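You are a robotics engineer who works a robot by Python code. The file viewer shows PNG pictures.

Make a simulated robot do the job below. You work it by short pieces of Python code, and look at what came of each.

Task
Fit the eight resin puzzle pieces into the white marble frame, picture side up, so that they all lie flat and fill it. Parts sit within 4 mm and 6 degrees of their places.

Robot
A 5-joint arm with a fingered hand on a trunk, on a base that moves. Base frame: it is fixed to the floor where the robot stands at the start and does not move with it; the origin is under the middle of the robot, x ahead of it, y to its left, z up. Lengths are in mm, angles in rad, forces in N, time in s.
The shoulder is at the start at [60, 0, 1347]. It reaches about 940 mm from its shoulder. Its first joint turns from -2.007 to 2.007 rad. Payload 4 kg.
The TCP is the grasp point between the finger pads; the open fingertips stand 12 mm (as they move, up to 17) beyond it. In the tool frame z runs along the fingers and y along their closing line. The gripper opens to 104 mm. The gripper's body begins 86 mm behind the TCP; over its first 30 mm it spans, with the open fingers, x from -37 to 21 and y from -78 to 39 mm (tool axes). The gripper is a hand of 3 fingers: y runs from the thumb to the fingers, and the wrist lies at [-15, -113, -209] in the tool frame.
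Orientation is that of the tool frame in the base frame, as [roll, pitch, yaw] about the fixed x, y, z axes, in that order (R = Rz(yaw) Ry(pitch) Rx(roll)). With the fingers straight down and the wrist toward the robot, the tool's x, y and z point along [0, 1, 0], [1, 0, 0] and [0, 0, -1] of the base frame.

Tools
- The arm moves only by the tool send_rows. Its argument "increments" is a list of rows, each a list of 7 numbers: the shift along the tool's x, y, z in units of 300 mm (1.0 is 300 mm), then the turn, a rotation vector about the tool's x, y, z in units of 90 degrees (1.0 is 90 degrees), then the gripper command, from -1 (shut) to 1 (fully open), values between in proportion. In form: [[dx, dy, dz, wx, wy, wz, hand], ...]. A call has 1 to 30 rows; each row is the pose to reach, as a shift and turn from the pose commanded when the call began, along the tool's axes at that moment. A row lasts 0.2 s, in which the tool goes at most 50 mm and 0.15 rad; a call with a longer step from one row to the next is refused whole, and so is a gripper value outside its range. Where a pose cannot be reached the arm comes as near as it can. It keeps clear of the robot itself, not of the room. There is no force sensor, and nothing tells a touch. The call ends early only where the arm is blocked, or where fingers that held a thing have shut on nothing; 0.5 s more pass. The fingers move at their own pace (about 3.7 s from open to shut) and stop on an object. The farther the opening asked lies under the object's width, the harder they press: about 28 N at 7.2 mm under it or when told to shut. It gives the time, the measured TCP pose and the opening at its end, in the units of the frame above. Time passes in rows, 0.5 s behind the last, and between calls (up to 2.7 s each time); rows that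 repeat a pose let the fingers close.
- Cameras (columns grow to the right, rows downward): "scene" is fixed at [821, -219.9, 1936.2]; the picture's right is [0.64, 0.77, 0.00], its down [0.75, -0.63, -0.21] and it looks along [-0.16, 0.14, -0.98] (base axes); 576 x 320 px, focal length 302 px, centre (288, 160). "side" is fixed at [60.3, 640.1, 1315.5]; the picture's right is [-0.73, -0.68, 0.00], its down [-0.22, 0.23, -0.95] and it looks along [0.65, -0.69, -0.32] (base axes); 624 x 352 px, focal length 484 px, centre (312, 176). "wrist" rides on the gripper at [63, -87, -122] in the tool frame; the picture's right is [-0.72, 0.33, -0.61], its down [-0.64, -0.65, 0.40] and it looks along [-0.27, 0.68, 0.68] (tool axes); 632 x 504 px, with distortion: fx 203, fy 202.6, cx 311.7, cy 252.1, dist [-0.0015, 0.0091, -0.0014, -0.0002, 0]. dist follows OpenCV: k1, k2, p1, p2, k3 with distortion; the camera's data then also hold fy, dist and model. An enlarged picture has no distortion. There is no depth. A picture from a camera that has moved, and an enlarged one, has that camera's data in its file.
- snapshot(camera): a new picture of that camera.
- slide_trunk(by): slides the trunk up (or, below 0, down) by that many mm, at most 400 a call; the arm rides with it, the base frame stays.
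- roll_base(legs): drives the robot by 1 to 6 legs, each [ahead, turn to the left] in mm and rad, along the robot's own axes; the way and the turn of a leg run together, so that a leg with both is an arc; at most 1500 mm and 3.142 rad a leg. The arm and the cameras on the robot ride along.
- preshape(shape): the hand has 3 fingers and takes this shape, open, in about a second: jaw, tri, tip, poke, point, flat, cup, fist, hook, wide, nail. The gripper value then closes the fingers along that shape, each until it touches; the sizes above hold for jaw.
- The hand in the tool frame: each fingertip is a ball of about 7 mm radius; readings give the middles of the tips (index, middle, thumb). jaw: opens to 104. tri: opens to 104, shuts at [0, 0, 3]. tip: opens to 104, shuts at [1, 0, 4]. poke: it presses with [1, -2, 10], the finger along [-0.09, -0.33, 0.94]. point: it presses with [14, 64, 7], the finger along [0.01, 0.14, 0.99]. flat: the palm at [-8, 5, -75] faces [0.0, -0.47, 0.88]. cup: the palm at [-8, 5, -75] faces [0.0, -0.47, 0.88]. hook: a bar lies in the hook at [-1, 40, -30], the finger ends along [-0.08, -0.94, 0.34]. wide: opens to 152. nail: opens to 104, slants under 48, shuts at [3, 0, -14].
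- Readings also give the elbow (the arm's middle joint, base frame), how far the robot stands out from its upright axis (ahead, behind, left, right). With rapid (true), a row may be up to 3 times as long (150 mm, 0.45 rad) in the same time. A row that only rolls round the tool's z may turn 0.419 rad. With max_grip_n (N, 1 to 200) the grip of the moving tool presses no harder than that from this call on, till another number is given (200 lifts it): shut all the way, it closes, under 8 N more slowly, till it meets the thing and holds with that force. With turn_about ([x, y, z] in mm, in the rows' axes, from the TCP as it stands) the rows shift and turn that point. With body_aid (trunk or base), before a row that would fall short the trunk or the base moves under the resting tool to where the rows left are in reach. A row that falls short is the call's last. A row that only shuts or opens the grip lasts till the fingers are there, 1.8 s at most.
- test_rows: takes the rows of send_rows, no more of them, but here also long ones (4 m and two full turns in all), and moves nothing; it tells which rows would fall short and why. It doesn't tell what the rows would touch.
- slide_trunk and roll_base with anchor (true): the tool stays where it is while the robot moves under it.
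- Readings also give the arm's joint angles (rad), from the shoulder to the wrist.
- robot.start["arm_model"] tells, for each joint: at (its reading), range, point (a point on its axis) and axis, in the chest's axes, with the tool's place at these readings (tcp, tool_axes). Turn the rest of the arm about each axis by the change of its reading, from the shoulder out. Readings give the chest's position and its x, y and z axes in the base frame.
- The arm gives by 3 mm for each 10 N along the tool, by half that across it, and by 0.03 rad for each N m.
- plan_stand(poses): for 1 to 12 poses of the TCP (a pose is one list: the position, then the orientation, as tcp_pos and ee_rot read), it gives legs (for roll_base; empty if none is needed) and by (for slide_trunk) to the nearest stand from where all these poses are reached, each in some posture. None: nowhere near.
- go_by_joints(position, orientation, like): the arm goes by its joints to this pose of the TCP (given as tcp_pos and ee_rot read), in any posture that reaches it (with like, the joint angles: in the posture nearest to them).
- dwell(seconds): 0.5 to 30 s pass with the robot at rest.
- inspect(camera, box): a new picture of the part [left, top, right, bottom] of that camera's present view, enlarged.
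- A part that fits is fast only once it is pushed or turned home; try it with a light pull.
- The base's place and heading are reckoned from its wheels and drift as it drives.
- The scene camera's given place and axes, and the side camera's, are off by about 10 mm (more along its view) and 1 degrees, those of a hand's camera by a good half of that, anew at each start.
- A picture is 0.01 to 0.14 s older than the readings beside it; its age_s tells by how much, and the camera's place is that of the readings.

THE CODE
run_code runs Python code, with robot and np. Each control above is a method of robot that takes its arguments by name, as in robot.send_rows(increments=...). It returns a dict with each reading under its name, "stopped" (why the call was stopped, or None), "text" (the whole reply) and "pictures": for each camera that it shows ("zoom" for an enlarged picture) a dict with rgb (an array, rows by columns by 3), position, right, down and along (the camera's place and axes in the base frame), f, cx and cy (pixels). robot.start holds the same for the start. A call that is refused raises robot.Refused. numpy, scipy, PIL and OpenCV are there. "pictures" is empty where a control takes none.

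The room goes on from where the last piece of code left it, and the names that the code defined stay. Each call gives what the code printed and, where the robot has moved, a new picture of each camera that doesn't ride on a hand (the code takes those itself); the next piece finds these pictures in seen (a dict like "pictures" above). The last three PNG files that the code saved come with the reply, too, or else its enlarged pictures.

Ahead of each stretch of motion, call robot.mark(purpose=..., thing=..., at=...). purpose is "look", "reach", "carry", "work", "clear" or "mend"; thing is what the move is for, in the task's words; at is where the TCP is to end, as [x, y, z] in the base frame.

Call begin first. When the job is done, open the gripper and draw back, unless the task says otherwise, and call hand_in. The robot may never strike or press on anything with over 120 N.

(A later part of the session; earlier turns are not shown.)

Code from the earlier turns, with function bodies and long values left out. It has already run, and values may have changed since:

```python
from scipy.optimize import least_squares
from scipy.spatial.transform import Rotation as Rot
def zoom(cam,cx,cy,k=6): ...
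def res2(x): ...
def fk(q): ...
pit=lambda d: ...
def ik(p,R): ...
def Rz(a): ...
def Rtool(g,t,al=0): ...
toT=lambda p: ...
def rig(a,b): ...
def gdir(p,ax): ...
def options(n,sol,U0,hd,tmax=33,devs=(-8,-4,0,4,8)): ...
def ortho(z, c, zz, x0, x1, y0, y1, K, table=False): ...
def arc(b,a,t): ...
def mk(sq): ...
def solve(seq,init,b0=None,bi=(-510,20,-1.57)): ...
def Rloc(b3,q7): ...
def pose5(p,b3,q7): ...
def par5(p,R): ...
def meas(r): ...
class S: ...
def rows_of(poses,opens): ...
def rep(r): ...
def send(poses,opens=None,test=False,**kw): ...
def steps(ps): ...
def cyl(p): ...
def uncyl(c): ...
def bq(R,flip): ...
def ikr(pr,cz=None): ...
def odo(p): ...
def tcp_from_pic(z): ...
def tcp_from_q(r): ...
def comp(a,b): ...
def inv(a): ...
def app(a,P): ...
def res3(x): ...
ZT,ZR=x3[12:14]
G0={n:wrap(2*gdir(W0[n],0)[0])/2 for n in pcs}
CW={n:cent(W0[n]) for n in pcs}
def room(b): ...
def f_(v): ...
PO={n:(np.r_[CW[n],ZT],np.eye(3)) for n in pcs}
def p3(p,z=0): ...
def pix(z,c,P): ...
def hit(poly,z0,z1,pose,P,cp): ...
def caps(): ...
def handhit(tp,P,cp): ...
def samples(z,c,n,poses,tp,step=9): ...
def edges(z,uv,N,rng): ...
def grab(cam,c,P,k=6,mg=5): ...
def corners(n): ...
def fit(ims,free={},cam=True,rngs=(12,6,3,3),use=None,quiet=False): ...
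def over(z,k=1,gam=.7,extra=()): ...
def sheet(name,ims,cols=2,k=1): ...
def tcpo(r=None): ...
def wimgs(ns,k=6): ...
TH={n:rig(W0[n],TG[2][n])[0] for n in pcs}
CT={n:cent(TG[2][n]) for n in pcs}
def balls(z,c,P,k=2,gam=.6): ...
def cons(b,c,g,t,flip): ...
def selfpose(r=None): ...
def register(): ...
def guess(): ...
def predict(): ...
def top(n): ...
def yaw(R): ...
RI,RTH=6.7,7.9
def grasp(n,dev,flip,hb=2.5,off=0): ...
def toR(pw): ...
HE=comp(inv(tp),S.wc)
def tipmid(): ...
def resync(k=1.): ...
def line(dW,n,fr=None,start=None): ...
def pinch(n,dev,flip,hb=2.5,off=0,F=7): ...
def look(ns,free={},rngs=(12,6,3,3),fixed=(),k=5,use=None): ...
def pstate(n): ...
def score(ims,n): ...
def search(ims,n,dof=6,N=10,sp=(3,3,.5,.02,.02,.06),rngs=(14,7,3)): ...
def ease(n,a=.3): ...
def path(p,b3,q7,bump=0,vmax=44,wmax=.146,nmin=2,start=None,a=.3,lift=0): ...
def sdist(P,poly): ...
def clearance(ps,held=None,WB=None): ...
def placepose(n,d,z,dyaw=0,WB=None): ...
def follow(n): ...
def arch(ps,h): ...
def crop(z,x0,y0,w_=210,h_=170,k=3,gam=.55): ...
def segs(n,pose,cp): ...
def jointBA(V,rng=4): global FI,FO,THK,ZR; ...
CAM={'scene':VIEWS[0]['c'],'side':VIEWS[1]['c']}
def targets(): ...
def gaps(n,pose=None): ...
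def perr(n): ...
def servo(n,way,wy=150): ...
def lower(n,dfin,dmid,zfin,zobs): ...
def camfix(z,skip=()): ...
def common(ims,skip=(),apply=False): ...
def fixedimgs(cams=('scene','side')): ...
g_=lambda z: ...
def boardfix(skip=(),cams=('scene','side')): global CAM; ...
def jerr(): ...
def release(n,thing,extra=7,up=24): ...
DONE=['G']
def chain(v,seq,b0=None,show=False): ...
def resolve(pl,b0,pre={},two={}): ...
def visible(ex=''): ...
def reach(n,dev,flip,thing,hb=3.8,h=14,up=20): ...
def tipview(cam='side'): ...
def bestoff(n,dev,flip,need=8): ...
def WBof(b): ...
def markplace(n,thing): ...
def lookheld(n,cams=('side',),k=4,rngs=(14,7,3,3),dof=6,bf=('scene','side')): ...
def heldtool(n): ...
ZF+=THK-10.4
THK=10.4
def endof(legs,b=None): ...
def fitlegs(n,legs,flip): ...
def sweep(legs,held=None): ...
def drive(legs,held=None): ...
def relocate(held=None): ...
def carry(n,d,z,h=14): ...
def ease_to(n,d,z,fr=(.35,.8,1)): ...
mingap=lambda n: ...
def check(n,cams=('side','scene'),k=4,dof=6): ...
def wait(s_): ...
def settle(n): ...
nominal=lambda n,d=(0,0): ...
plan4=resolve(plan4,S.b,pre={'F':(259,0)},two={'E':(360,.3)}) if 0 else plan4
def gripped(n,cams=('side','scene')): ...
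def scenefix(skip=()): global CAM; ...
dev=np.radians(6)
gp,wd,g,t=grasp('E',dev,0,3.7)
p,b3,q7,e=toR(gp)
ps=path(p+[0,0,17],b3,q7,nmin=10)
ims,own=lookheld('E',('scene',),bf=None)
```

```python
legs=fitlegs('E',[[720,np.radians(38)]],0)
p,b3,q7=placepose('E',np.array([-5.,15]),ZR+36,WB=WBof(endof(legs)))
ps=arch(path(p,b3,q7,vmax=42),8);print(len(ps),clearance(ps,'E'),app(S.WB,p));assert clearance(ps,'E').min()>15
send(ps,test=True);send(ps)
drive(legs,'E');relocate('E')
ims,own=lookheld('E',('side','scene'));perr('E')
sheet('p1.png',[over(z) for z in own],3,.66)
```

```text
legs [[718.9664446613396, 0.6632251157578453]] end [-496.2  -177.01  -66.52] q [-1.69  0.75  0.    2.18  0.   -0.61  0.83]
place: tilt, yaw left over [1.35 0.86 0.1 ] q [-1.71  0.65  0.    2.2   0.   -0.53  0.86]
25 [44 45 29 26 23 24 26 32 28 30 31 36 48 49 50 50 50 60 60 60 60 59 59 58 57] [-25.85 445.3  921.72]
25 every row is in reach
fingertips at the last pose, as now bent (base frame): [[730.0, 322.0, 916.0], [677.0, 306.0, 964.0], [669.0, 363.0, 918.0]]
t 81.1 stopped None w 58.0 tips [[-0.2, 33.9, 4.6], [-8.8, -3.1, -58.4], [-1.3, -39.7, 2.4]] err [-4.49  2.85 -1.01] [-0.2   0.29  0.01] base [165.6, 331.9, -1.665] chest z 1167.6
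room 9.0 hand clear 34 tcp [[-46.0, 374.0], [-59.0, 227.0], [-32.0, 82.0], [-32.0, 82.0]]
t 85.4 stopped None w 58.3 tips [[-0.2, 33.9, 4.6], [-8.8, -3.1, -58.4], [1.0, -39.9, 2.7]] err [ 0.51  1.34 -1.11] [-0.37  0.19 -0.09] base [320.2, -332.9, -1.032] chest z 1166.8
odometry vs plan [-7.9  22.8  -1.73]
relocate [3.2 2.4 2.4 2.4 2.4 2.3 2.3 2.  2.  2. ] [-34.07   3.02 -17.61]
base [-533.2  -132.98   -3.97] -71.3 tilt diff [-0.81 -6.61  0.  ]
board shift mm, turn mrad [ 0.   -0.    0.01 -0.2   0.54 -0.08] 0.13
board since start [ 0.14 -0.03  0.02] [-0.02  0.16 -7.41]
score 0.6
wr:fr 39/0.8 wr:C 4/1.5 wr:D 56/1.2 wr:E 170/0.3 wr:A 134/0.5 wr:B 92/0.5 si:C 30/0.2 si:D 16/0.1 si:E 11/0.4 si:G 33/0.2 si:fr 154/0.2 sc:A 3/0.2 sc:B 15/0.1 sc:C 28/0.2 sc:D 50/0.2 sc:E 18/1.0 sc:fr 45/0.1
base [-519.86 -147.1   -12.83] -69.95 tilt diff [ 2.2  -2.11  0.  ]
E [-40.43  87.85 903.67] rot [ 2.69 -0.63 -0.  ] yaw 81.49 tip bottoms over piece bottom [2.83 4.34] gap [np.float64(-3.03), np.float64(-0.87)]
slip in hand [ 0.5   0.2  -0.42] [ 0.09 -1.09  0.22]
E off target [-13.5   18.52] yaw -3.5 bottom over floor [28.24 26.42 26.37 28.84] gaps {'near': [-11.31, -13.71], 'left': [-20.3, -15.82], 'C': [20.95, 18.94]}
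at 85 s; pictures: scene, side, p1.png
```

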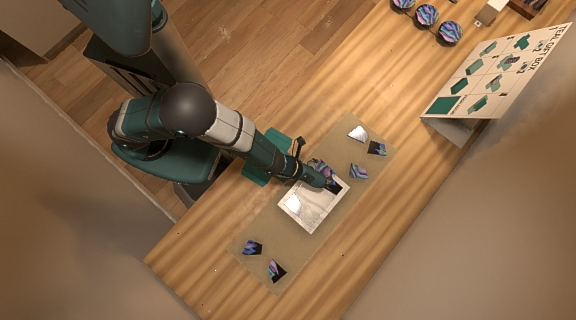

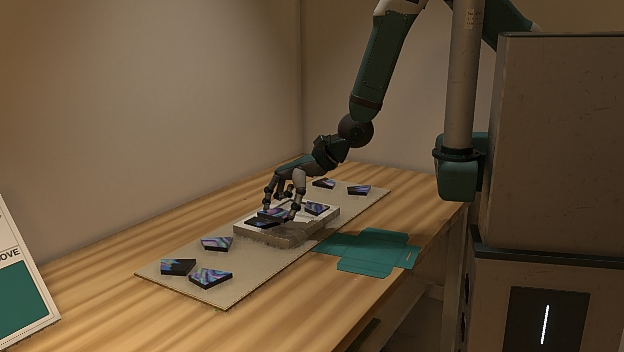

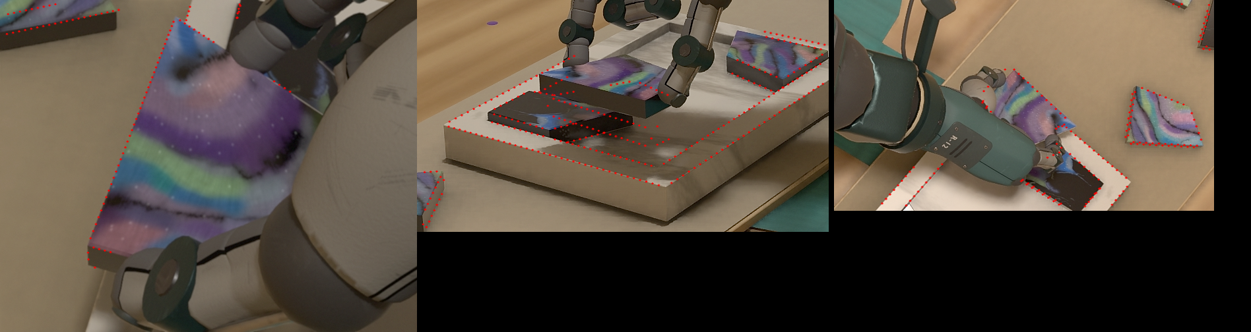

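```python
def relocate(held=None,N=14,sp=7):
    predict();w0=S.wc;tp0=comp(w0,inv(HE));ims=[zoom('wrist',260,290,1.25)];ims[0]['cam']='wrist';use=[m for m in PO if m!=held]
    if held:follow(held);ims+=[grab(c,CAM[c],corners(held),4) for c in('scene','side')]
    def setv(v):
        S.wc=comp((tp0[0]+[v[0],v[1],0],Rz(v[2]*.005)@tp0[1]),HE)
        if held:PO[held]=comp(comp(S.wc,inv(HE)),S.held)
    best=[];rg=np.random.default_rng(1)
    for i in range(N):
        v=rg.normal(size=3)*[sp,sp,1]*(i>0)
        for rng in(16,8,4,3):
            setv(v);tp=comp(S.wc,inv(HE));M=[]
            for z in ims:
                for n in(use if z['cam']=='wrist' else[held]):
                    sm=samples(z,S.wc if z['cam']=='wrist' else CAM[z['cam']],n,PO,tp)
                    if sm is None:continue
                    q,w_=edges(z,sm[1],sm[2],rng);M.append((z,n,sm[0],q,sm[2],w_*sm[3]))
            def rs(v):
                setv(v);return np.concatenate([np.sum((pix(z,S.wc if z['cam']=='wrist' else CAM[z['cam']],app(PO[n],L_))-q)*N_,1)*w_ for z,n,L_,q,N_,w_ in M]+[v*[.05,.05,.5]])
            s=least_squares(rs,v,loss='cauchy',f_scale=rng/4,max_nfev=15);v=s.x
        ww=np.concatenate([m[5] for m in M]);best.append((np.sum(ww*np.exp(-(s.fun[:-3]/np.maximum(ww,.01))**2/4))/len(ww),v))
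    best.sort(key=lambda a:-a[0]);setv(best[0][1]);print('relocate',np.round([b[0] for b in best],2),best[0][1]);register()
S.WB=(np.array([-504.1,-154.2,.3]),Rz(np.radians(-68.25)));relocate('E')
ims,own=lookheld('E',('side','scene'),rngs=(8,4,3));perr('E')
sheet('p1.png',[over(z) for z in own],3,.66)
```

```text
relocate [0.6  0.6  0.6  0.6  0.6  0.6  0.6  0.6  0.6  0.36 0.33 0.31 0.3  0.27] [  2.88 -10.04   3.9 ]
base [-496.31 -173.39    0.3 ] -67.13 tilt diff [ 0. -0.  0.]
board shift mm, turn mrad [ 0.01  0.01  0.01  0.03  0.18 -0.01] 0.13
board since start [ 0.14 -0.03  0.02] [ 0.    0.34 -7.41]
score 0.61
wr:fr 116/0.3 wr:C 13/1.4 wr:D 202/0.4 wr:E 202/0.1 wr:A 124/0.5 wr:B 136/0.3 si:C 36/0.2 si:D 11/0.1 si:E 38/1.1 si:G 38/0.2 si:H 3/1.0 si:fr 157/0.2 sc:B 14/0.1 sc:C 26/0.2 sc:D 50/0.2 sc:E 7/0.8 sc:G 4/0.4 sc:fr 41/0.1
base [-495.31 -176.18   -2.51] -66.99 tilt diff [ 0.88  0.2  -0.  ]
E [-29.41  82.9  915.02] rot [ 1.67  2.35 -0.  ] yaw 84.54 tip bottoms over piece bottom [2.16 2.79] gap [np.float64(-2.48), np.float64(-1.53)]
slip in hand [ 0.35 -0.63 -1.06] [0.64 0.31 0.29]
E off target [-2.48 13.57] yaw -0.45 bottom over floor [40.83 39.72 37.32 37.82] gaps {'near': [-1.95, -2.34], 'left': [-13.44, -12.9], 'C': [8.36, 9.17]}
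at 85 s; pictures: p1.png
```

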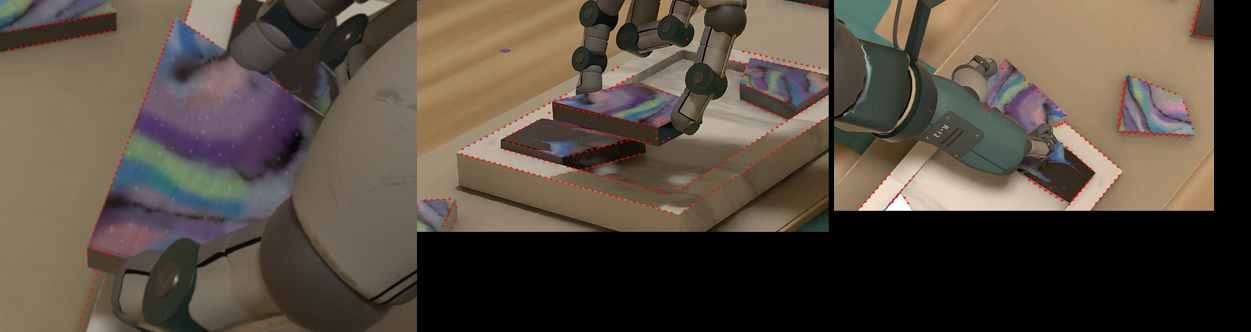

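```python
def look2(n,cams=('side','scene'),bf=True,free={},N=6):
    follow(n);h0=S.held
    if bf:boardfix(n+''.join(DONE))
    ims=wimgs(visible(n),4)+wimgs([n],6);fx=[grab(c,CAM[c],corners(n)) for c in cams]
    search(fx,n,6,N=N,sp=(1.5,1.5,1,.01,.01,.01),rngs=(14,8,5))
    tp=comp(S.wc,inv(HE));d=PO[n][0]-comp(tp,S.held)[0];S.wc=(S.wc[0]+d,S.wc[1])
    fit(ims,rngs=(14,8,4),quiet=True);fit(ims+fx,{n:6,**free},rngs=(4,3,2));register();pstate(n)
    print('slip in hand',S.held[0]-h0[0],np.degrees(Rot.from_matrix(S.held[1]@h0[1].T).as_rotvec()));perr(n);return ims,[ims[-1]]+fx
S.WB=(np.array([-496.31,-173.39,.3]),Rz(np.radians(-67.13)))
ims,own=look2('E',free={'C':3});perr('C')
sheet('p1.png',[over(z) for z in own+ims[:-1]],3,.66)
```

```text
board shift mm, turn mrad [-0.01  0.01 -0.01  0.   -0.08  0.02] 0.12
board since start [ 0.13 -0.02  0.01] [ 0.01  0.26 -7.39]
scores [0.91 0.91 0.91 0.9  0.82 0.73]
si:E 54/0.1 sc:E 20/0.1
wr:fr 165/0.2 wr:C 18/0.6 wr:D 211/0.3 wr:E 203/0.1 wr:A 175/0.1 wr:B 155/0.3 si:C 41/0.2 si:D 10/0.2 si:E 53/0.2 si:G 38/0.2 si:H 7/1.0 si:fr 158/0.2 sc:B 15/0.2 sc:C 28/0.4 sc:D 51/0.2 sc:E 18/0.2 sc:G 4/0.4 sc:fr 45/0.1
base [-505.19 -164.8     0.81] -68.12 tilt diff [-0.15 -0.42  0.  ]
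E [-33.55  85.18 917.05] rot [ 0.75  0.99 -0.  ] yaw 83.28 tip bottoms over piece bottom [2.97 4.51] gap [np.float64(-3.06), np.float64(-0.84)]
slip in hand [-0.44  0.67  1.19] [-0.65  0.16 -0.3 ]
E off target [-6.62 15.85] yaw -1.71 bottom over floor [41.75 41.27 40.24 40.46] gaps {'near': [-5.4, -6.62], 'left': [-16.29, -14.11], 'C': [13.73, 12.71]}
C off target [-0.07  0.23] yaw -0.46 bottom over floor [0. 0. 0. 0.] gaps {'far': [0.8, 0.69], 'left': [0.27, 0.76]}
at 85 s; pictures: p1.png
```

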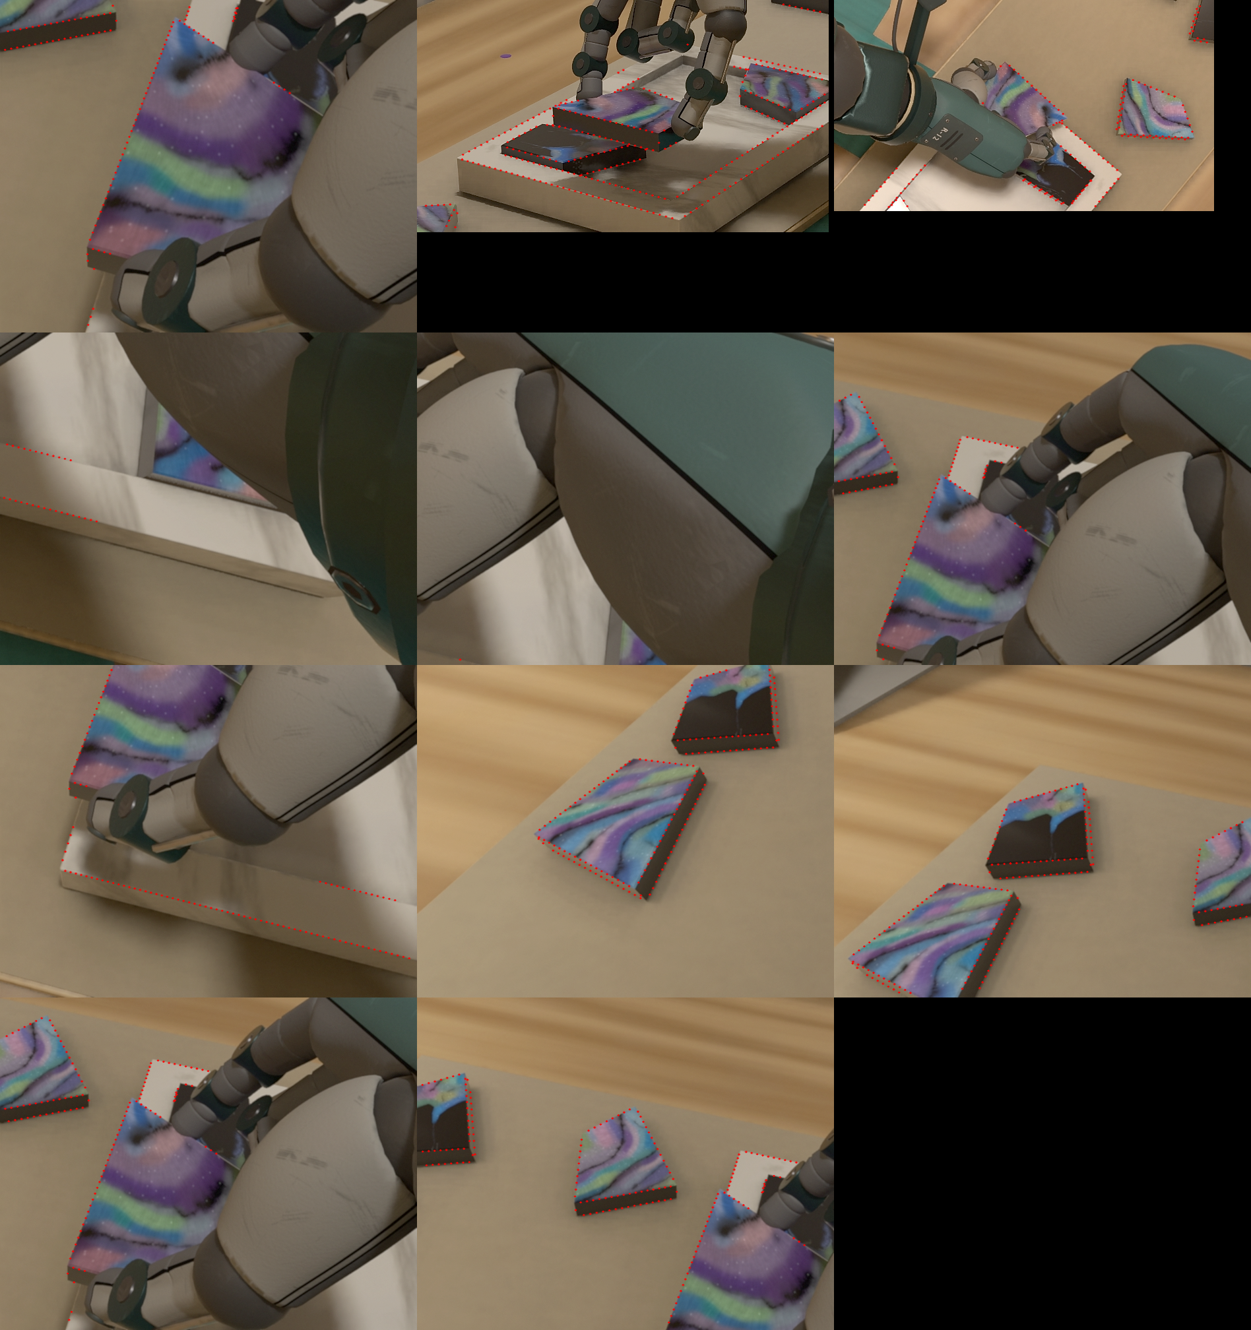

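```python
def bestpose(n,pref=(0,0),want=.65):
    def f(v):
        g=np.concatenate(list(gaps(n,(np.r_[CT[n]+v[:2],ZF+THK],Rz(TH[n]+v[2]*.01))).values()))
        return np.r_[np.exp(-(g-want)/.35),.25*(v[:2]-3*np.array(pref)),.1*v[2]]
    v=least_squares(f,np.zeros(3)).x;S.dyaw=v[2]*.01
    print('aim',v[:2],np.degrees(S.dyaw).round(2),{k:a.round(2).tolist() for k,a in gaps(n,(np.r_[CT[n]+v[:2],ZF+THK],Rz(TH[n]+S.dyaw))).items()});return v[:2]
d=bestpose('E',(0,1),.25)
ease_to('E',d,ZF+14,ease(6))
ims,own=look2('E',N=3)
sheet('p1.png',[over(z) for z in own],3,.66)
```

```text
aim [-0.1  -0.01] -0.12 {'near': [0.69, 0.54], 'left': [0.6, 0.76], 'C': [0.47, 0.92]}
left over [-2.01 -1.03 -0.17]
t 86.9 stopped None w 56.4 tips [[-0.2, 33.9, 4.6], [-8.8, -3.1, -58.4], [0.0, -38.6, 3.3]] err [ 0.4   2.04 -0.16] [-0.1   0.32 -0.36] base [320.2, -332.9, -1.032] chest z 1166.8
joint err [-1.8 -2.  -2.7  4.7  7.7]
board shift mm, turn mrad [ 0.03 -0.02 -0.02 -0.01 -0.22 -0.01] 0.12
board since start [ 0.16 -0.04 -0.01] [-0.    0.04 -7.4 ]
scores [0.9 0.9 0.9]
si:E 53/0.2 sc:E 16/0.1
wr:fr 365/0.1 wr:C 55/0.4 wr:D 170/0.4 wr:E 193/0.1 wr:A 175/0.2 wr:B 164/0.2 si:C 28/0.3 si:D 14/0.1 si:E 53/0.3 si:G 34/0.2 si:fr 160/0.2 sc:B 6/0.1 sc:C 26/0.4 sc:D 50/0.2 sc:E 16/0.1 sc:G 11/0.3 sc:fr 74/0.1
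base [-505.56 -165.08    0.37] -68.03 tilt diff [-0.21 -0.27 -0.  ]
E [-26.89  69.43 891.19] rot [-1.54 -0.99  0.  ] yaw 85.23 tip bottoms over piece bottom [3.08 3.43] gap [np.float64(-3.31), np.float64(-1.88)]
slip in hand [-0.31  0.26 -0.15] [ 0.38  0.36 -0.39]
E off target [0.04 0.1 ] yaw 0.24 bottom over floor [13.93 14.96 16.11 15.18] gaps {'near': [0.89, 0.98], 'left': [0.99, 0.68], 'C': [0.01, 0.78]}
at 87 s; pictures: scene, side, p1.png
```

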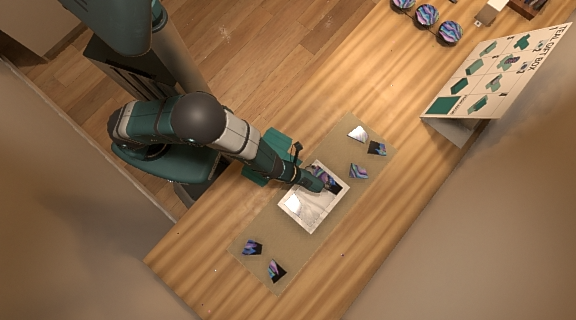

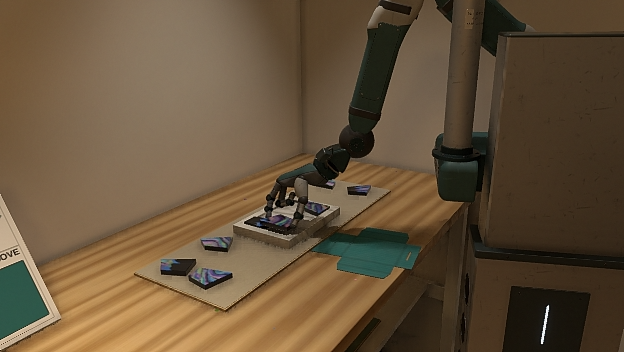

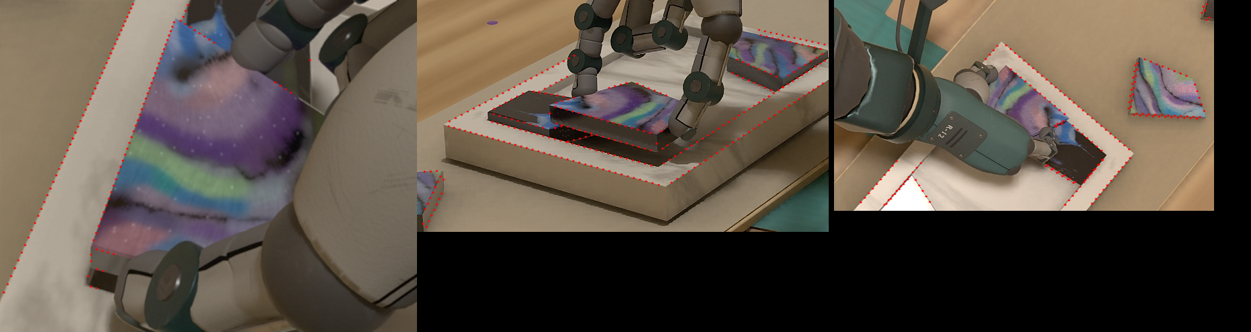

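```python
S.dyaw=np.radians(-.2)
ease_to('E',(-.3,0),ZF+9.6)
ims,own=look2('E',N=2)
def check(n,cams=('side','scene'),free=()):
    predict();boardfix(n+''.join(DONE))
    fx=[grab(c,CAM[c],corners(n)) for c in cams];search(fx,n,6,N=6,sp=(1,1,1,.04,.04,.02),rngs=(12,7,5))
    ims=wimgs(visible(n),4)+wimgs([n],6);fit(ims,rngs=(14,7,3),quiet=True)
    fit(ims+fx,{n:6,**{m:3 for m in free}},rngs=(4,3,2));register();perr(n)
    for m in free:perr(m)
    return ims,[ims[-1]]+fx
if mingap('E')>.2:
    release('E','third resin puzzle piece');ims,own=check('E',free='C')
sheet('p1.png',[over(z) for z in own],3,.66)
```

```text
left over [-1.1  -0.58 -0.09]
t 87.5 stopped None w 56.4 tips [[-0.2, 33.9, 4.6], [-8.8, -3.1, -58.4], [0.0, -38.6, 3.3]] err [0.91 2.52 0.1 ] [-0.01  0.28 -0.25] base [320.2, -332.9, -1.032] chest z 1166.8
joint err [-1.8  0.  -3.5  5.1  5.1]
board shift mm, turn mrad [-0.   -0.    0.   -0.01 -0.01  0.01] 0.12
board since start [ 0.16 -0.04 -0.  ] [-0.01  0.02 -7.4 ]
scores [0.9 0.5]
si:E 53/0.2 sc:E 18/0.1
wr:fr 353/0.1 wr:C 61/0.4 wr:D 165/0.4 wr:E 182/0.1 wr:A 162/0.2 wr:B 159/0.2 si:C 23/0.3 si:D 15/0.1 si:E 53/0.3 si:G 32/0.2 si:fr 156/0.1 sc:B 5/0.1 sc:C 27/0.4 sc:D 51/0.2 sc:E 16/0.1 sc:G 11/0.4 sc:fr 75/0.1
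base [-504.87 -164.33    1.55] -68.05 tilt diff [-0.1 -0.4  0. ]
E [-26.9   69.82 886.08] rot [-1.03 -0.68  0.  ] yaw 84.83 tip bottoms over piece bottom [2.89 3.22] gap [np.float64(-3.23), np.float64(-2.0)]
slip in hand [ 0.04 -0.11 -0.21] [ 0.03  0.1  -0.02]
E off target [0.03 0.49] yaw -0.17 bottom over floor [ 9.18  9.87 10.66 10.04] gaps {'near': [0.96, 0.78], 'left': [0.27, 0.48], 'C': [0.39, 0.8]}
t 89.5 stopped None w 69.5 tips [[0.0, 41.8, 3.1], [-8.8, -4.1, -46.8], [0.0, -43.8, 2.4]] err [0.94 1.22 0.3 ] [-0.2   0.13 -0.13] base [320.2, -332.9, -1.032] chest z 1166.8
board shift mm, turn mrad [-0.    0.   -0.01  0.03  0.01 -0.03] 0.11
board since start [ 0.16 -0.04 -0.01] [ 0.02  0.04 -7.43]
scores [0.94 0.94 0.94 0.74 0.64 0.59]
si:E 47/0.1 sc:E 19/0.1
wr:fr 378/0.1 wr:C 142/0.3 wr:D 176/0.3 wr:E 215/0.1 wr:A 183/0.2 wr:B 157/0.2 si:C 33/0.2 si:D 14/0.1 si:E 45/0.3 si:G 42/0.2 si:fr 169/0.2 sc:B 4/0.0 sc:C 24/0.2 sc:D 50/0.2 sc:E 18/0.5 sc:G 12/0.5 sc:fr 75/0.1
base [-505.56 -164.56    0.85] -67.99 tilt diff [-0.09 -0.37  0.  ]
E off target [-0.1  0.1] yaw -0.06 bottom over floor [ 0.14 -0.41 -0.1   0.79] gaps {'near': [0.76, 0.66], 'left': [0.37, 0.47], 'C': [0.57, 1.25]}
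C off target [0.11 0.08] yaw -0.64 bottom over floor [0. 0. 0. 0.] gaps {'far': [0.66, 0.44], 'left': [0.37, 1.01]}
at 90 s; pictures: scene, side, p1.png
```

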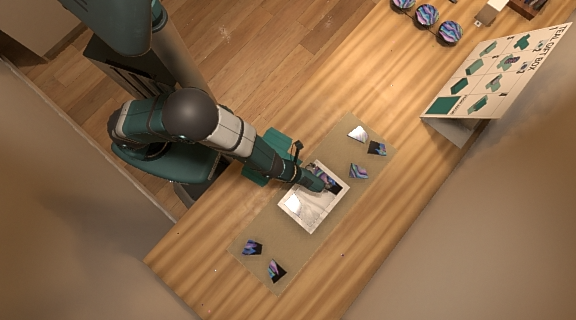

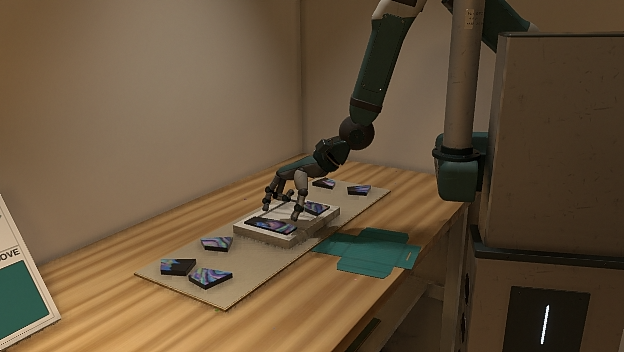

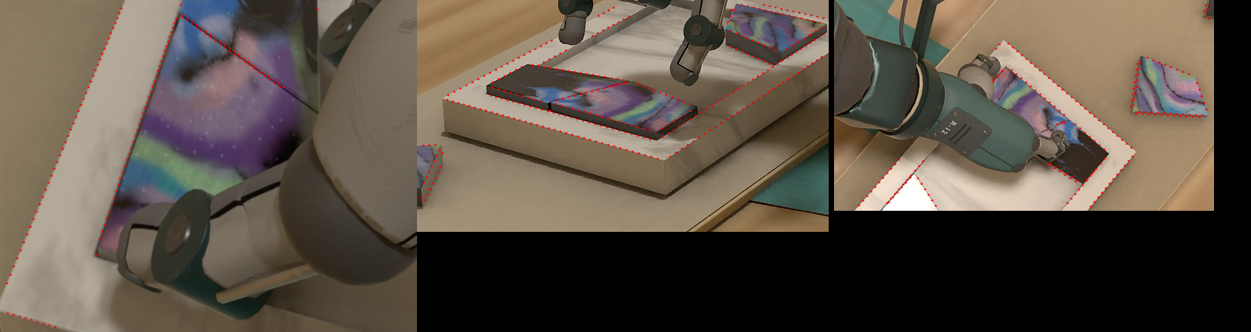

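```python
settle('E');fit(own[1:],{'E':3},cam=False,rngs=(4,3),quiet=True);perr('E')
plan5=resolve(plan4[1:],S.b,pre={'F':(259,0)})
dev=plan5[0]['dev'];print('off',bestoff('D',dev,0,7.5))
resync(.7);ims=reach('D',dev,0,'fourth resin puzzle piece',hb=3.6,h=14,up=20)
sheet('p1.png',[over(wimgs('D',4)[0]),tipview('side')],2,.7)
```

```text
E off target [-0.27 -0.62] yaw -0.65 bottom over floor [0. 0. 0. 0.] gaps {'near': [0.71, 0.21], 'left': [0.91, 1.75], 'C': [0.63, 0.76]}
1202.8615502069406 14
D 0 0 pre 0 0 0 pick at [-506. -165.  -68.] [117. 288.  -2.] leg -198 -28 place at [-533.   30.  -96.] [278. 127.   8.] tau -6 dev -0
H 0 0 pre 0 0 0 pick at [-533.   30.  -96.] [145. 260. 148.] leg -177 7 place at [-526.  206.  -88.] [230. 175. 136.] tau -19 dev -3
B 0 1 pre 0 0 0 pick at [-526.  206.  -88.] [193. 212.   2.] leg 120 1 place at [-521.   86.  -87.] [  1. 404. 132.] tau -16 dev -2
F 0 0 pre 1 263 -3 pick at [-516. -177.  -91.] [323.  82.  81.] leg -644 1 place at [-517.  467.  -89.] [112. 293. 270.] tau -21 dev -3
A 0 1 pre 0 0 0 pick at [-517.  467.  -89.] [278. 127. 145.] leg 231 -4 place at [-521.  236.  -93.] [ 29. 376. 160.] tau -10 dev 1
off 0
grasp D tau -6.3 width 59.3 index [36.9 14.6 23.5 14.4] thumb [37.  13.3 36.4 16.8]
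11 [29 31 30 28 29 25 38 31 24 18 24] [-1.8   0.95  0.    1.46  0.    0.07 -0.18]
t 92.2 stopped None w 73.0 tips [[-0.5, 44.0, 3.9], [-8.8, -4.1, -46.8], [-0.2, -45.3, 3.4]] err [1.34 0.12 0.66] [-0.31  0.07 -0.2 ] base [320.2, -332.9, -1.032] chest z 1166.8
wr:C 215/0.2 wr:E 175/0.4 wr:fr 535/0.3 wr:A 235/0.4 wr:B 161/0.4 wr:D 86/0.3
base [-504.37 -167.13    0.61] -68.01 tilt diff [-0.21 -0.16  0.  ]
at 92 s; pictures: scene, side, p1.png
```

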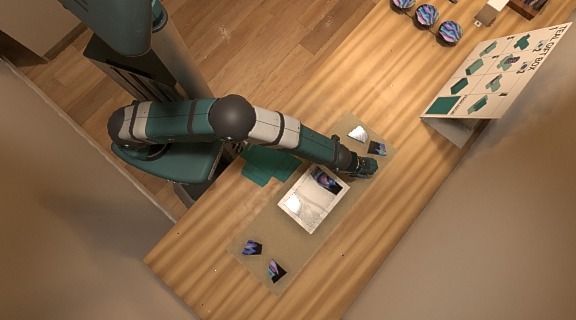

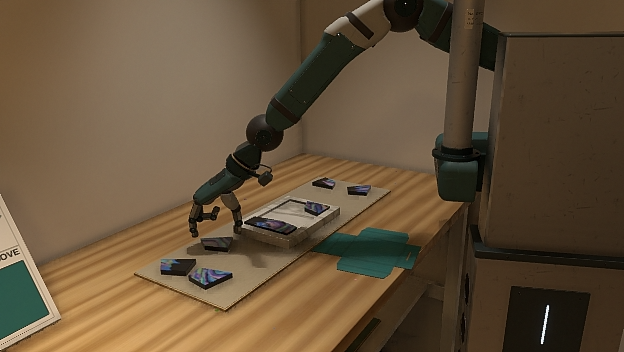

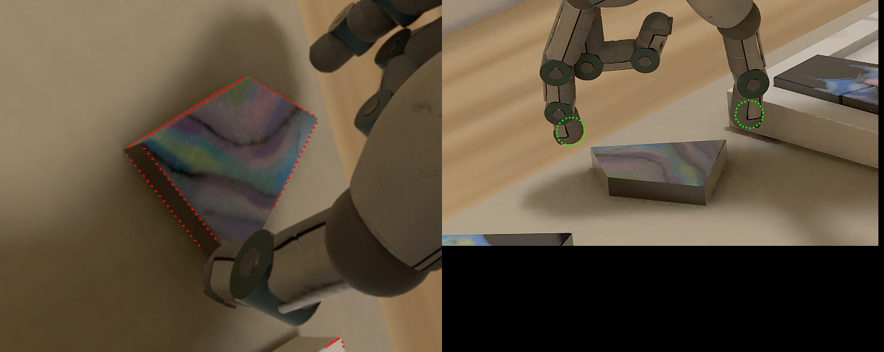

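```python
def refit(ns,extra=()):
    fx=[grab(c,CAM[c],corners(n)) for c in('side','scene') for n in ns]
    fit(fx+list(extra),{n:3 for n in ns},cam=bool(extra),rngs=(7,5,3))
    for n in ns:perr(n)
    return fx
fx=refit('CEG')
pinch('D',dev,0,3.6);own=gripped('D')
def hbs(n): l=app(inv(S.held),S.last['fingertips'])[[0,2]];return l[:,2]+THK-[RI,RTH]
def lift(n,thing,h=42):
    markplace(n,thing);send(line([0,0,h],0,[.08,.3,.6,.87,1]))
if hbs('D').max()<4.8 and abs(S.last['gripper_width']-S.wd+5)<3:
    lift('D','fourth resin puzzle piece');ims,own=look2('D',N=3)
sheet('p1.png',[over(z) for z in own+[fx[1],fx[4]]],3,.66)
```

```text
si:C 105/0.1 si:D 61/0.1 si:E 132/0.1 si:G 105/0.3 si:fr 520/0.2 si:F 42/0.2 si:H 32/1.0 sc:C 122/0.2 sc:D 16/0.1 sc:E 119/0.5 sc:G 82/0.4 sc:fr 382/0.2 sc:B 4/0.1
C off target [ 0.19 -0.02] yaw -0.8 bottom over floor [0. 0. 0. 0.] gaps {'far': [0.62, 0.3], 'left': [0.43, 1.18], 'E': [1.02, 0.66]}
E off target [-0.33 -0.66] yaw -0.56 bottom over floor [0. 0. 0. 0.] gaps {'near': [0.61, 0.18], 'left': [1.0, 1.73], 'C': [0.65, 1.0]}
G off target [ 0.3  -0.37] yaw -0.24 bottom over floor [0. 0. 0. 0.] gaps {'near': [0.94, 1.0], 'right': [0.49, 0.06]}
grasp D tau -6.1 width 59.3 index [36.9 14.6 23.5 14.4] thumb [37.  13.3 36.4 16.8]
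move [ -0.84   2.49 -19.9 ] rot [ 0.34 -0.07  0.17]
t 94.7 stopped None w 54.1 tips [[0.8, 34.3, 3.7], [-8.9, -4.2, -51.6], [-0.4, -36.0, 2.8]] err [ 0.65  0.66 -0.04] [-0.41  0.03 -0.2 ] base [320.2, -332.9, -1.032] chest z 1166.8
board shift mm, turn mrad [-0.04  0.05  0.6   1.45  0.59 -0.09] 0.14
board since start [0.12 0.01 0.59] [ 1.46  0.62 -7.52]
scores [0.77 0.77 0.77 0.77 0.77 0.58]
wr:D 80/0.1 si:D 56/0.1 sc:D 11/0.3
D [ 65.71 173.66 860.16] rot [ 0.  0. -0.] yaw 0.3 tip bottoms over piece bottom [3.22 3.47] gap [np.float64(-2.38), np.float64(-0.94)]
wr:C 202/0.2 wr:E 157/0.2 wr:fr 492/0.3 wr:D 84/0.2 wr:A 248/0.3 wr:B 117/0.3 si:A 27/0.1 si:B 47/0.1 si:C 28/0.1 si:D 56/0.2 si:E 10/0.1 si:fr 39/0.3 sc:B 37/0.1 sc:C 41/0.2 sc:D 11/0.3 sc:E 44/0.6 sc:fr 41/0.2
base [-504.66 -166.22    0.52] -68.04 tilt diff [-0.26 -0.14 -0.  ]
D [ 65.63 173.63 860.14] rot [-0.23  0.24  0.  ] yaw 0.24 tip bottoms over piece bottom [3.43 3.29] gap [np.float64(-2.3), np.float64(-1.03)]
t 96.1 stopped None w 53.8 tips [[0.8, 34.3, 3.7], [-9.1, -2.7, -57.5], [-0.4, -36.0, 2.8]] err [1.58 0.46 0.76] [-0.41  0.03 -0.21] base [320.2, -332.9, -1.032] chest z 1166.8
board shift mm, turn mrad [ 0.02  0.02 -0.58 -1.34 -0.78 -0.01] 0.14
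board since start [0.14 0.03 0.01] [ 0.12 -0.15 -7.53]
scores [0.88 0.88 0.73]
si:D 54/0.1 sc:D 7/0.1
wr:C 285/0.4 wr:fr 636/0.2 wr:E 179/0.2 wr:A 220/0.2 wr:B 140/0.6 wr:D 72/0.1 si:C 26/0.1 si:D 54/0.1 si:E 7/0.3 si:fr 62/0.2 sc:B 42/0.1 sc:C 39/0.2 sc:D 13/1.5 sc:E 37/0.7 sc:fr 44/0.1
base [-505.11 -165.76    0.68] -68.08 tilt diff [-0.24 -0.04 -0.  ]
D [ 65.75 172.58 901.95] rot [ 0.13 -0.35  0.  ] yaw -0.4 tip bottoms over piece bottom [3.22 3.96] gap [np.float64(-1.96), np.float64(-0.86)]
slip in hand [-1.07  0.01  0.33] [-0.65 -0.22  0.68]
D off target [ 97.28 149.8 ] yaw 29.55 bottom over floor [25.6  25.66 26.09 25.94] gaps {'near': [88.0, 114.2], 'E': [-172.93, -146.57]}
at 96 s; pictures: scene, side, p1.png
```

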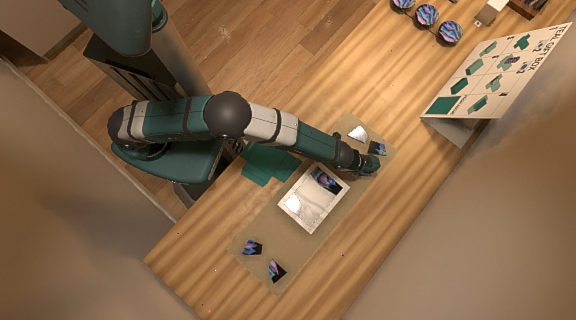

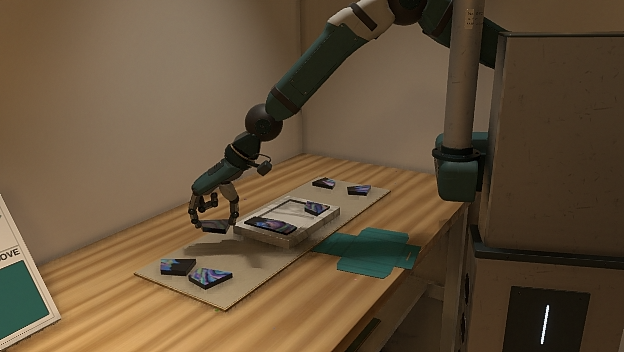

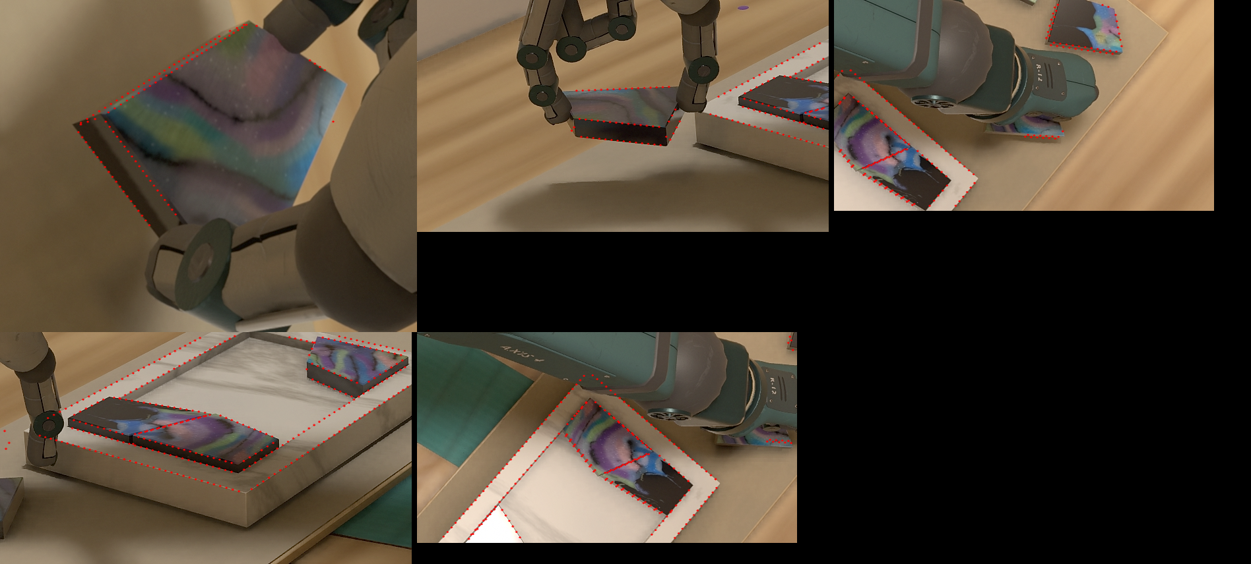

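```python
legs=fitlegs('D',[list(plan5[0]['leg'])],0);legs[0][0]-=2
drive(legs,'D');relocate('D',N=8)
ims,own=look2('D',N=4)
sheet('p1.png',[over(z) for z in own],3,.66)
```

```text
legs [[-197.38523921647845, -0.49083550275751864]] end [-531.82   27.81  -96.21] q [-1.77  0.65  0.    2.12  0.   -0.27 -0.18]
room 16.0 hand clear 20 tcp [[83.0, 154.0], [112.0, 109.0], [131.0, 60.0], [131.0, 60.0]]
t 98.2 stopped None w 53.8 tips [[0.8, 34.3, 3.7], [-9.1, -2.7, -57.5], [-0.4, -36.0, 2.8]] err [-8.51  1.46  0.66] [-0.33  0.13  0.21] base [263.1, -150.0, -1.525] chest z 1167.5
odometry vs plan [-0.96 -5.98 -0.12]
relocate [0.76 0.76 0.76 0.76 0.76 0.76 0.76 0.75] [-0.84  6.58 -0.38]
base [-533.94   31.65    0.68] -96.44 tilt diff [-0. -0. -0.]
board shift mm, turn mrad [ 0.03 -0.06 -0.03  0.1   0.2   0.03] 0.15
board since start [ 0.17 -0.02 -0.02] [ 0.21  0.05 -7.5 ]
scores [0.89 0.89 0.82 0.69]
si:D 39/0.1 sc:D 13/0.2
wr:fr 686/0.6 wr:C 352/0.2 wr:D 104/0.2 wr:E 555/0.4 wr:B 127/0.7 si:C 41/0.2 si:D 40/0.3 si:E 26/0.2 si:fr 87/0.2 sc:C 3/0.3 sc:D 13/0.2 sc:E 5/0.1 sc:fr 50/0.2
base [-533.26   30.8    -1.1 ] -96.33 tilt diff [-0.12  0.96 -0.  ]
D [129.35  59.76 902.95] rot [ 0.   -0.06 -0.  ] yaw -28.78 tip bottoms over piece bottom [1.67 2.93] gap [np.float64(-1.75), np.float64(-1.68)]
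slip in hand [ 1.07 -0.54 -1.41] [-0.41 -0.19  0.18]
D off target [160.88  36.98] yaw 1.17 bottom over floor [26.78 26.78 26.85 26.83] gaps {'near': [161.05, 162.13], 'E': [-68.82, -67.13]}
at 98 s; pictures: scene, side, p1.png
```

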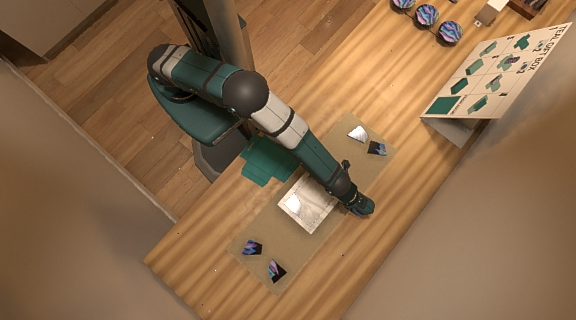

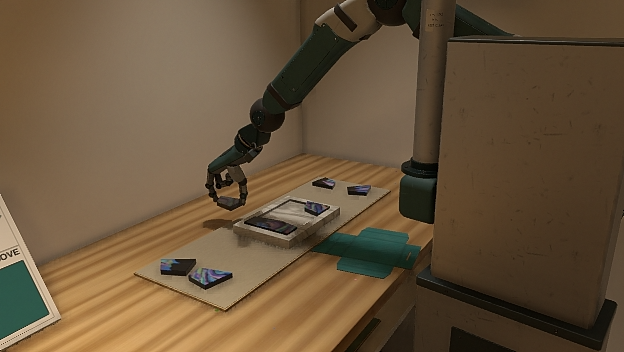

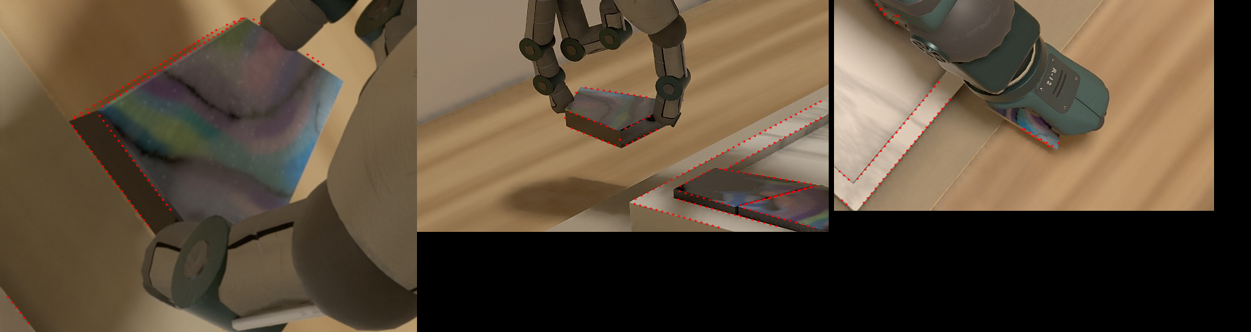

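```python
def glide(n,d,z,N):
    d0=PO[n][0][:2]-CT[n];z0=PO[n][0][2]-THK;d=np.array(d,float)
    ps=servo(n,[(d0+(d-d0)*f,z0+(z-z0)*f**4,f) for f in ease(N,.35)]);cl=clearance(ps,n);print(cl,steps(ps));assert cl.min()>=1
    tx=robot.test_rows(increments=rows_of(ps,[0]*len(ps)))['text'];assert 'every row' in tx,tx
    send(ps);jerr()
S.dyaw=0;S.WB=(np.r_[S.WB[0][:2],.6],S.WB[1])
glide('D',(1.2,-2),ZF+14.5,8)
ims,own=look2('D',N=4,free={'E':3});perr('E')
sheet('p1.png',[over(z) for z in own],3,.66)
```

```text
left over [-0.7  -0.05 -0.03]
[42 21 16 15 13  9  5  3] (np.float64(31.674622320690336), 0.00479050767781794)
t 100.0 stopped None w 53.4 tips [[0.8, 34.3, 3.7], [-8.6, -1.3, -59.5], [0.7, -35.7, 2.8]] err [-4.94 -1.23 -0.64] [-0.25  0.1   0.25] base [263.1, -150.0, -1.525] chest z 1167.5
joint err [-2.9 -3.9  5.5 -0.7  5. ]
board shift mm, turn mrad [ 0.   -0.01  0.02 -0.11 -0.26  0.  ] 0.13
board since start [ 0.17 -0.04 -0.01] [ 0.1  -0.21 -7.5 ]
scores [0.87 0.86 0.86 0.82]
si:D 44/0.1 sc:D 25/0.2
wr:G 122/0.4 wr:fr 951/0.2 wr:C 243/0.7 wr:D 226/0.3 wr:E 375/0.2 wr:A 219/0.2 wr:B 123/0.2 wr:F 54/0.3 wr:H 25/0.7 si:C 44/0.1 si:D 42/0.5 si:E 46/0.1 si:F 1/0.5 si:G 22/0.3 si:H 6/1.1 si:fr 182/0.1 sc:C 29/0.2 sc:D 23/0.2 sc:E 19/0.9 sc:G 28/0.4 sc:fr 120/0.1
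base [-533.     30.87   -0.46] -96.32 tilt diff [-0.16 -0.06 -0.  ]
D [-30.63  21.   889.38] rot [-0.99  0.27  0.  ] yaw -28.88 tip bottoms over piece bottom [3.69 3.02] gap [np.float64(-2.36), np.float64(-0.61)]
slip in hand [-0.81  0.77  1.22] [ 1.37  0.07 -1.19]
D off target [ 0.9  -1.77] yaw 1.07 bottom over floor [12.9  13.81 13.3  12.81] gaps {'near': [1.05, 2.03], 'E': [1.28, 2.79]}
E off target [-0.39 -0.64] yaw -0.47 bottom over floor [0. 0. 0. 0.] gaps {'near': [0.52, 0.15], 'left': [1.03, 1.64], 'C': [0.68, 1.12]}
at 100 s; pictures: scene, side, p1.png
```

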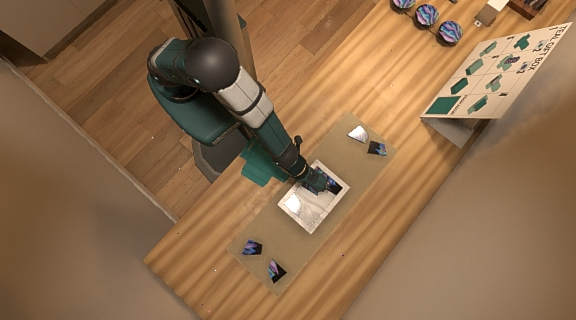

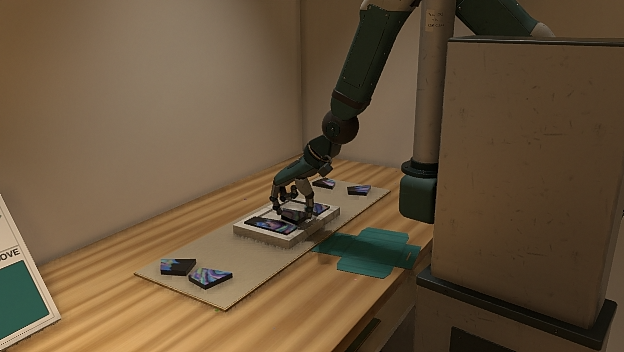

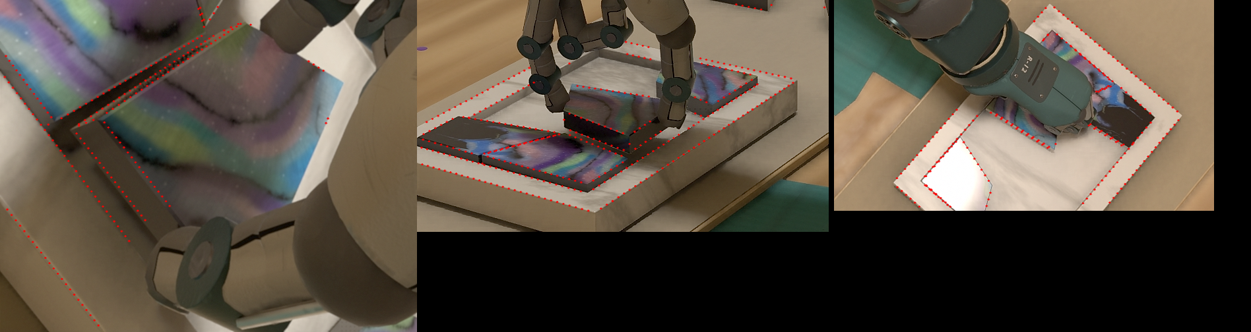

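```python
def look3(n,cams=('side','scene'),free={},N=8,bf=True):
    follow(n);h0=S.held
    if bf:boardfix(n+''.join(DONE))
    ims=wimgs(visible(n),4);wz=wimgs([n],6);fx=[grab(c,CAM[c],corners(n)) for c in cams]
    search(fx,n,6,N=4,sp=(1.5,1.5,1,.01,.01,.01),rngs=(14,8,5));print('fixed only: ',end='');perr(n);S.fixed=PO[n]
    tp=comp(S.wc,inv(HE));d=PO[n][0]-comp(tp,S.held)[0];S.wc=(S.wc[0]+d,S.wc[1])
    fit(ims+wz,rngs=(14,8,4,3),quiet=True,use=[m for m in PO if m!=n])
    search(wz+fx+fx,n,6,N=N,sp=(.3,.3,.3,.008,.008,.008),rngs=(6,4,3))
    if free:fit(ims+wz+fx+fx,free,rngs=(3,2),quiet=True)
    register();pstate(n)
    print('slip in hand',S.held[0]-h0[0],np.degrees(Rot.from_matrix(S.held[1]@h0[1].T).as_rotvec()));perr(n);return ims,wz+fx
ims,own=look3('D')
sheet('p1.png',[over(own[0],2)],1)
```

```text
board shift mm, turn mrad [-0.01 -0.    0.   -0.02  0.01 -0.01] 0.13
board since start [ 0.17 -0.04 -0.  ] [ 0.09 -0.2  -7.51]
scores [0.87 0.87 0.87 0.84]
si:D 42/0.1 sc:D 24/0.2
fixed only: D off target [ 1.52 -1.54] yaw 0.88 bottom over floor [12.46 13.09 14.21 13.5 ] gaps {'near': [2.01, 2.81], 'E': [0.88, 2.21]}
scores [0.81 0.7  0.7  0.7  0.7  0.7  0.7  0.7 ]
wr:D 89/0.2 si:D 86/0.2 sc:D 46/0.1
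base [-533.     30.89   -0.46] -96.32 tilt diff [-0.15 -0.06  0.  ]
D [-31.12  21.   889.25] rot [-1.01 -0.99  0.  ] yaw -28.8 tip bottoms over piece bottom [3.11 3.91] gap [np.float64(-1.94), np.float64(-1.13)]
slip in hand [ 0.13 -0.48  0.12] [-1.21 -0.33  0.06]
D off target [ 0.41 -1.77] yaw 1.15 bottom over floor [12.13 13.09 14.08 13.17] gaps {'near': [0.75, 1.8], 'E': [1.31, 2.89]}
at 100 s; pictures: p1.png
```

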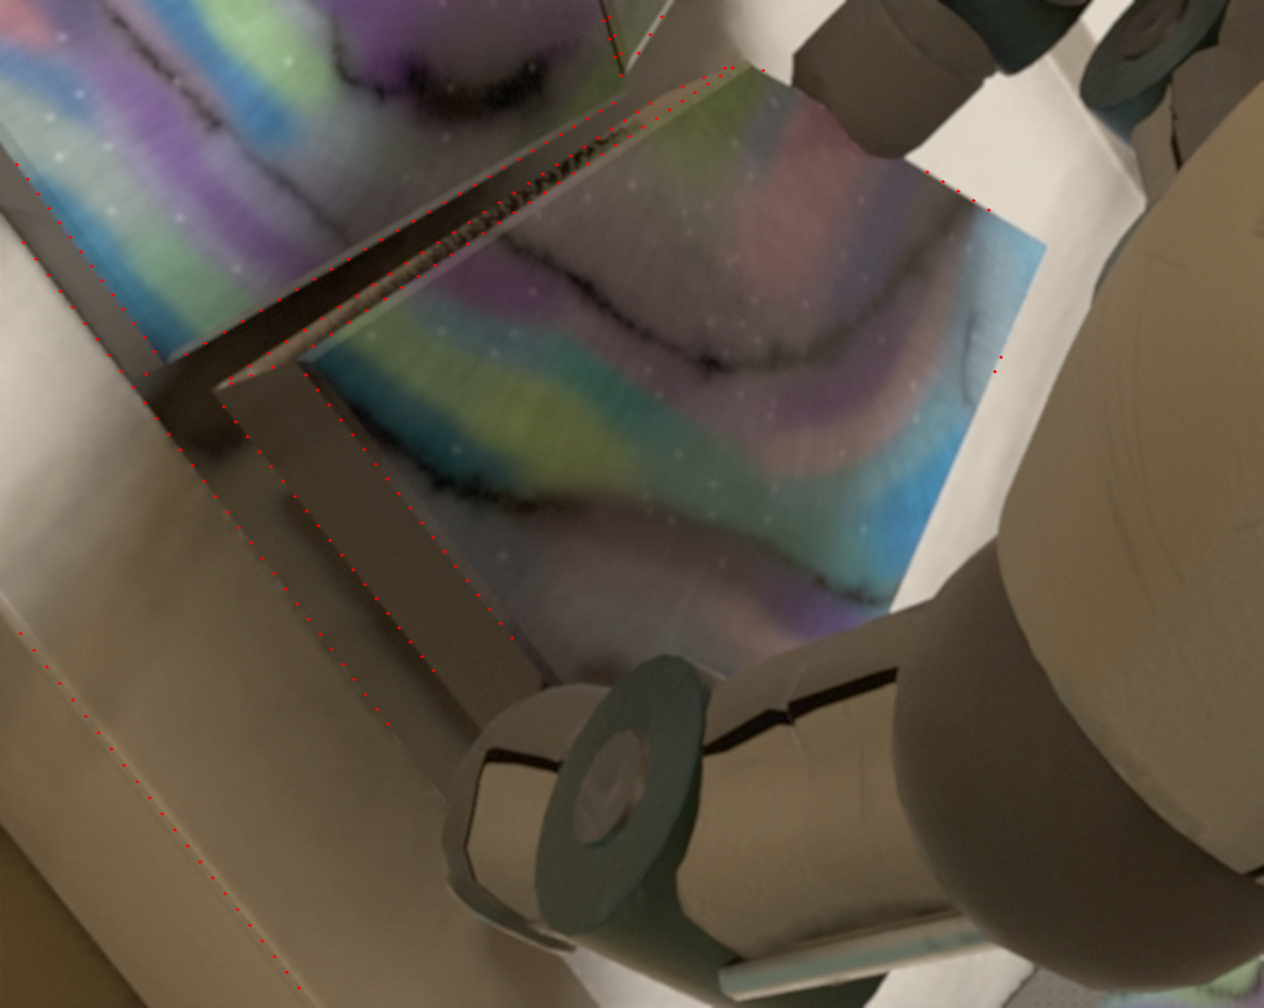

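```python
from matplotlib.path import Path as MP
```

```text
Traceback (most recent call last):
  File "code86", line 1, in <module>
    from matplotlib.path import Path as MP
ModuleNotFoundError: No module named 'matplotlib'
at 100 s; pictures: none, as the robot has not moved
```

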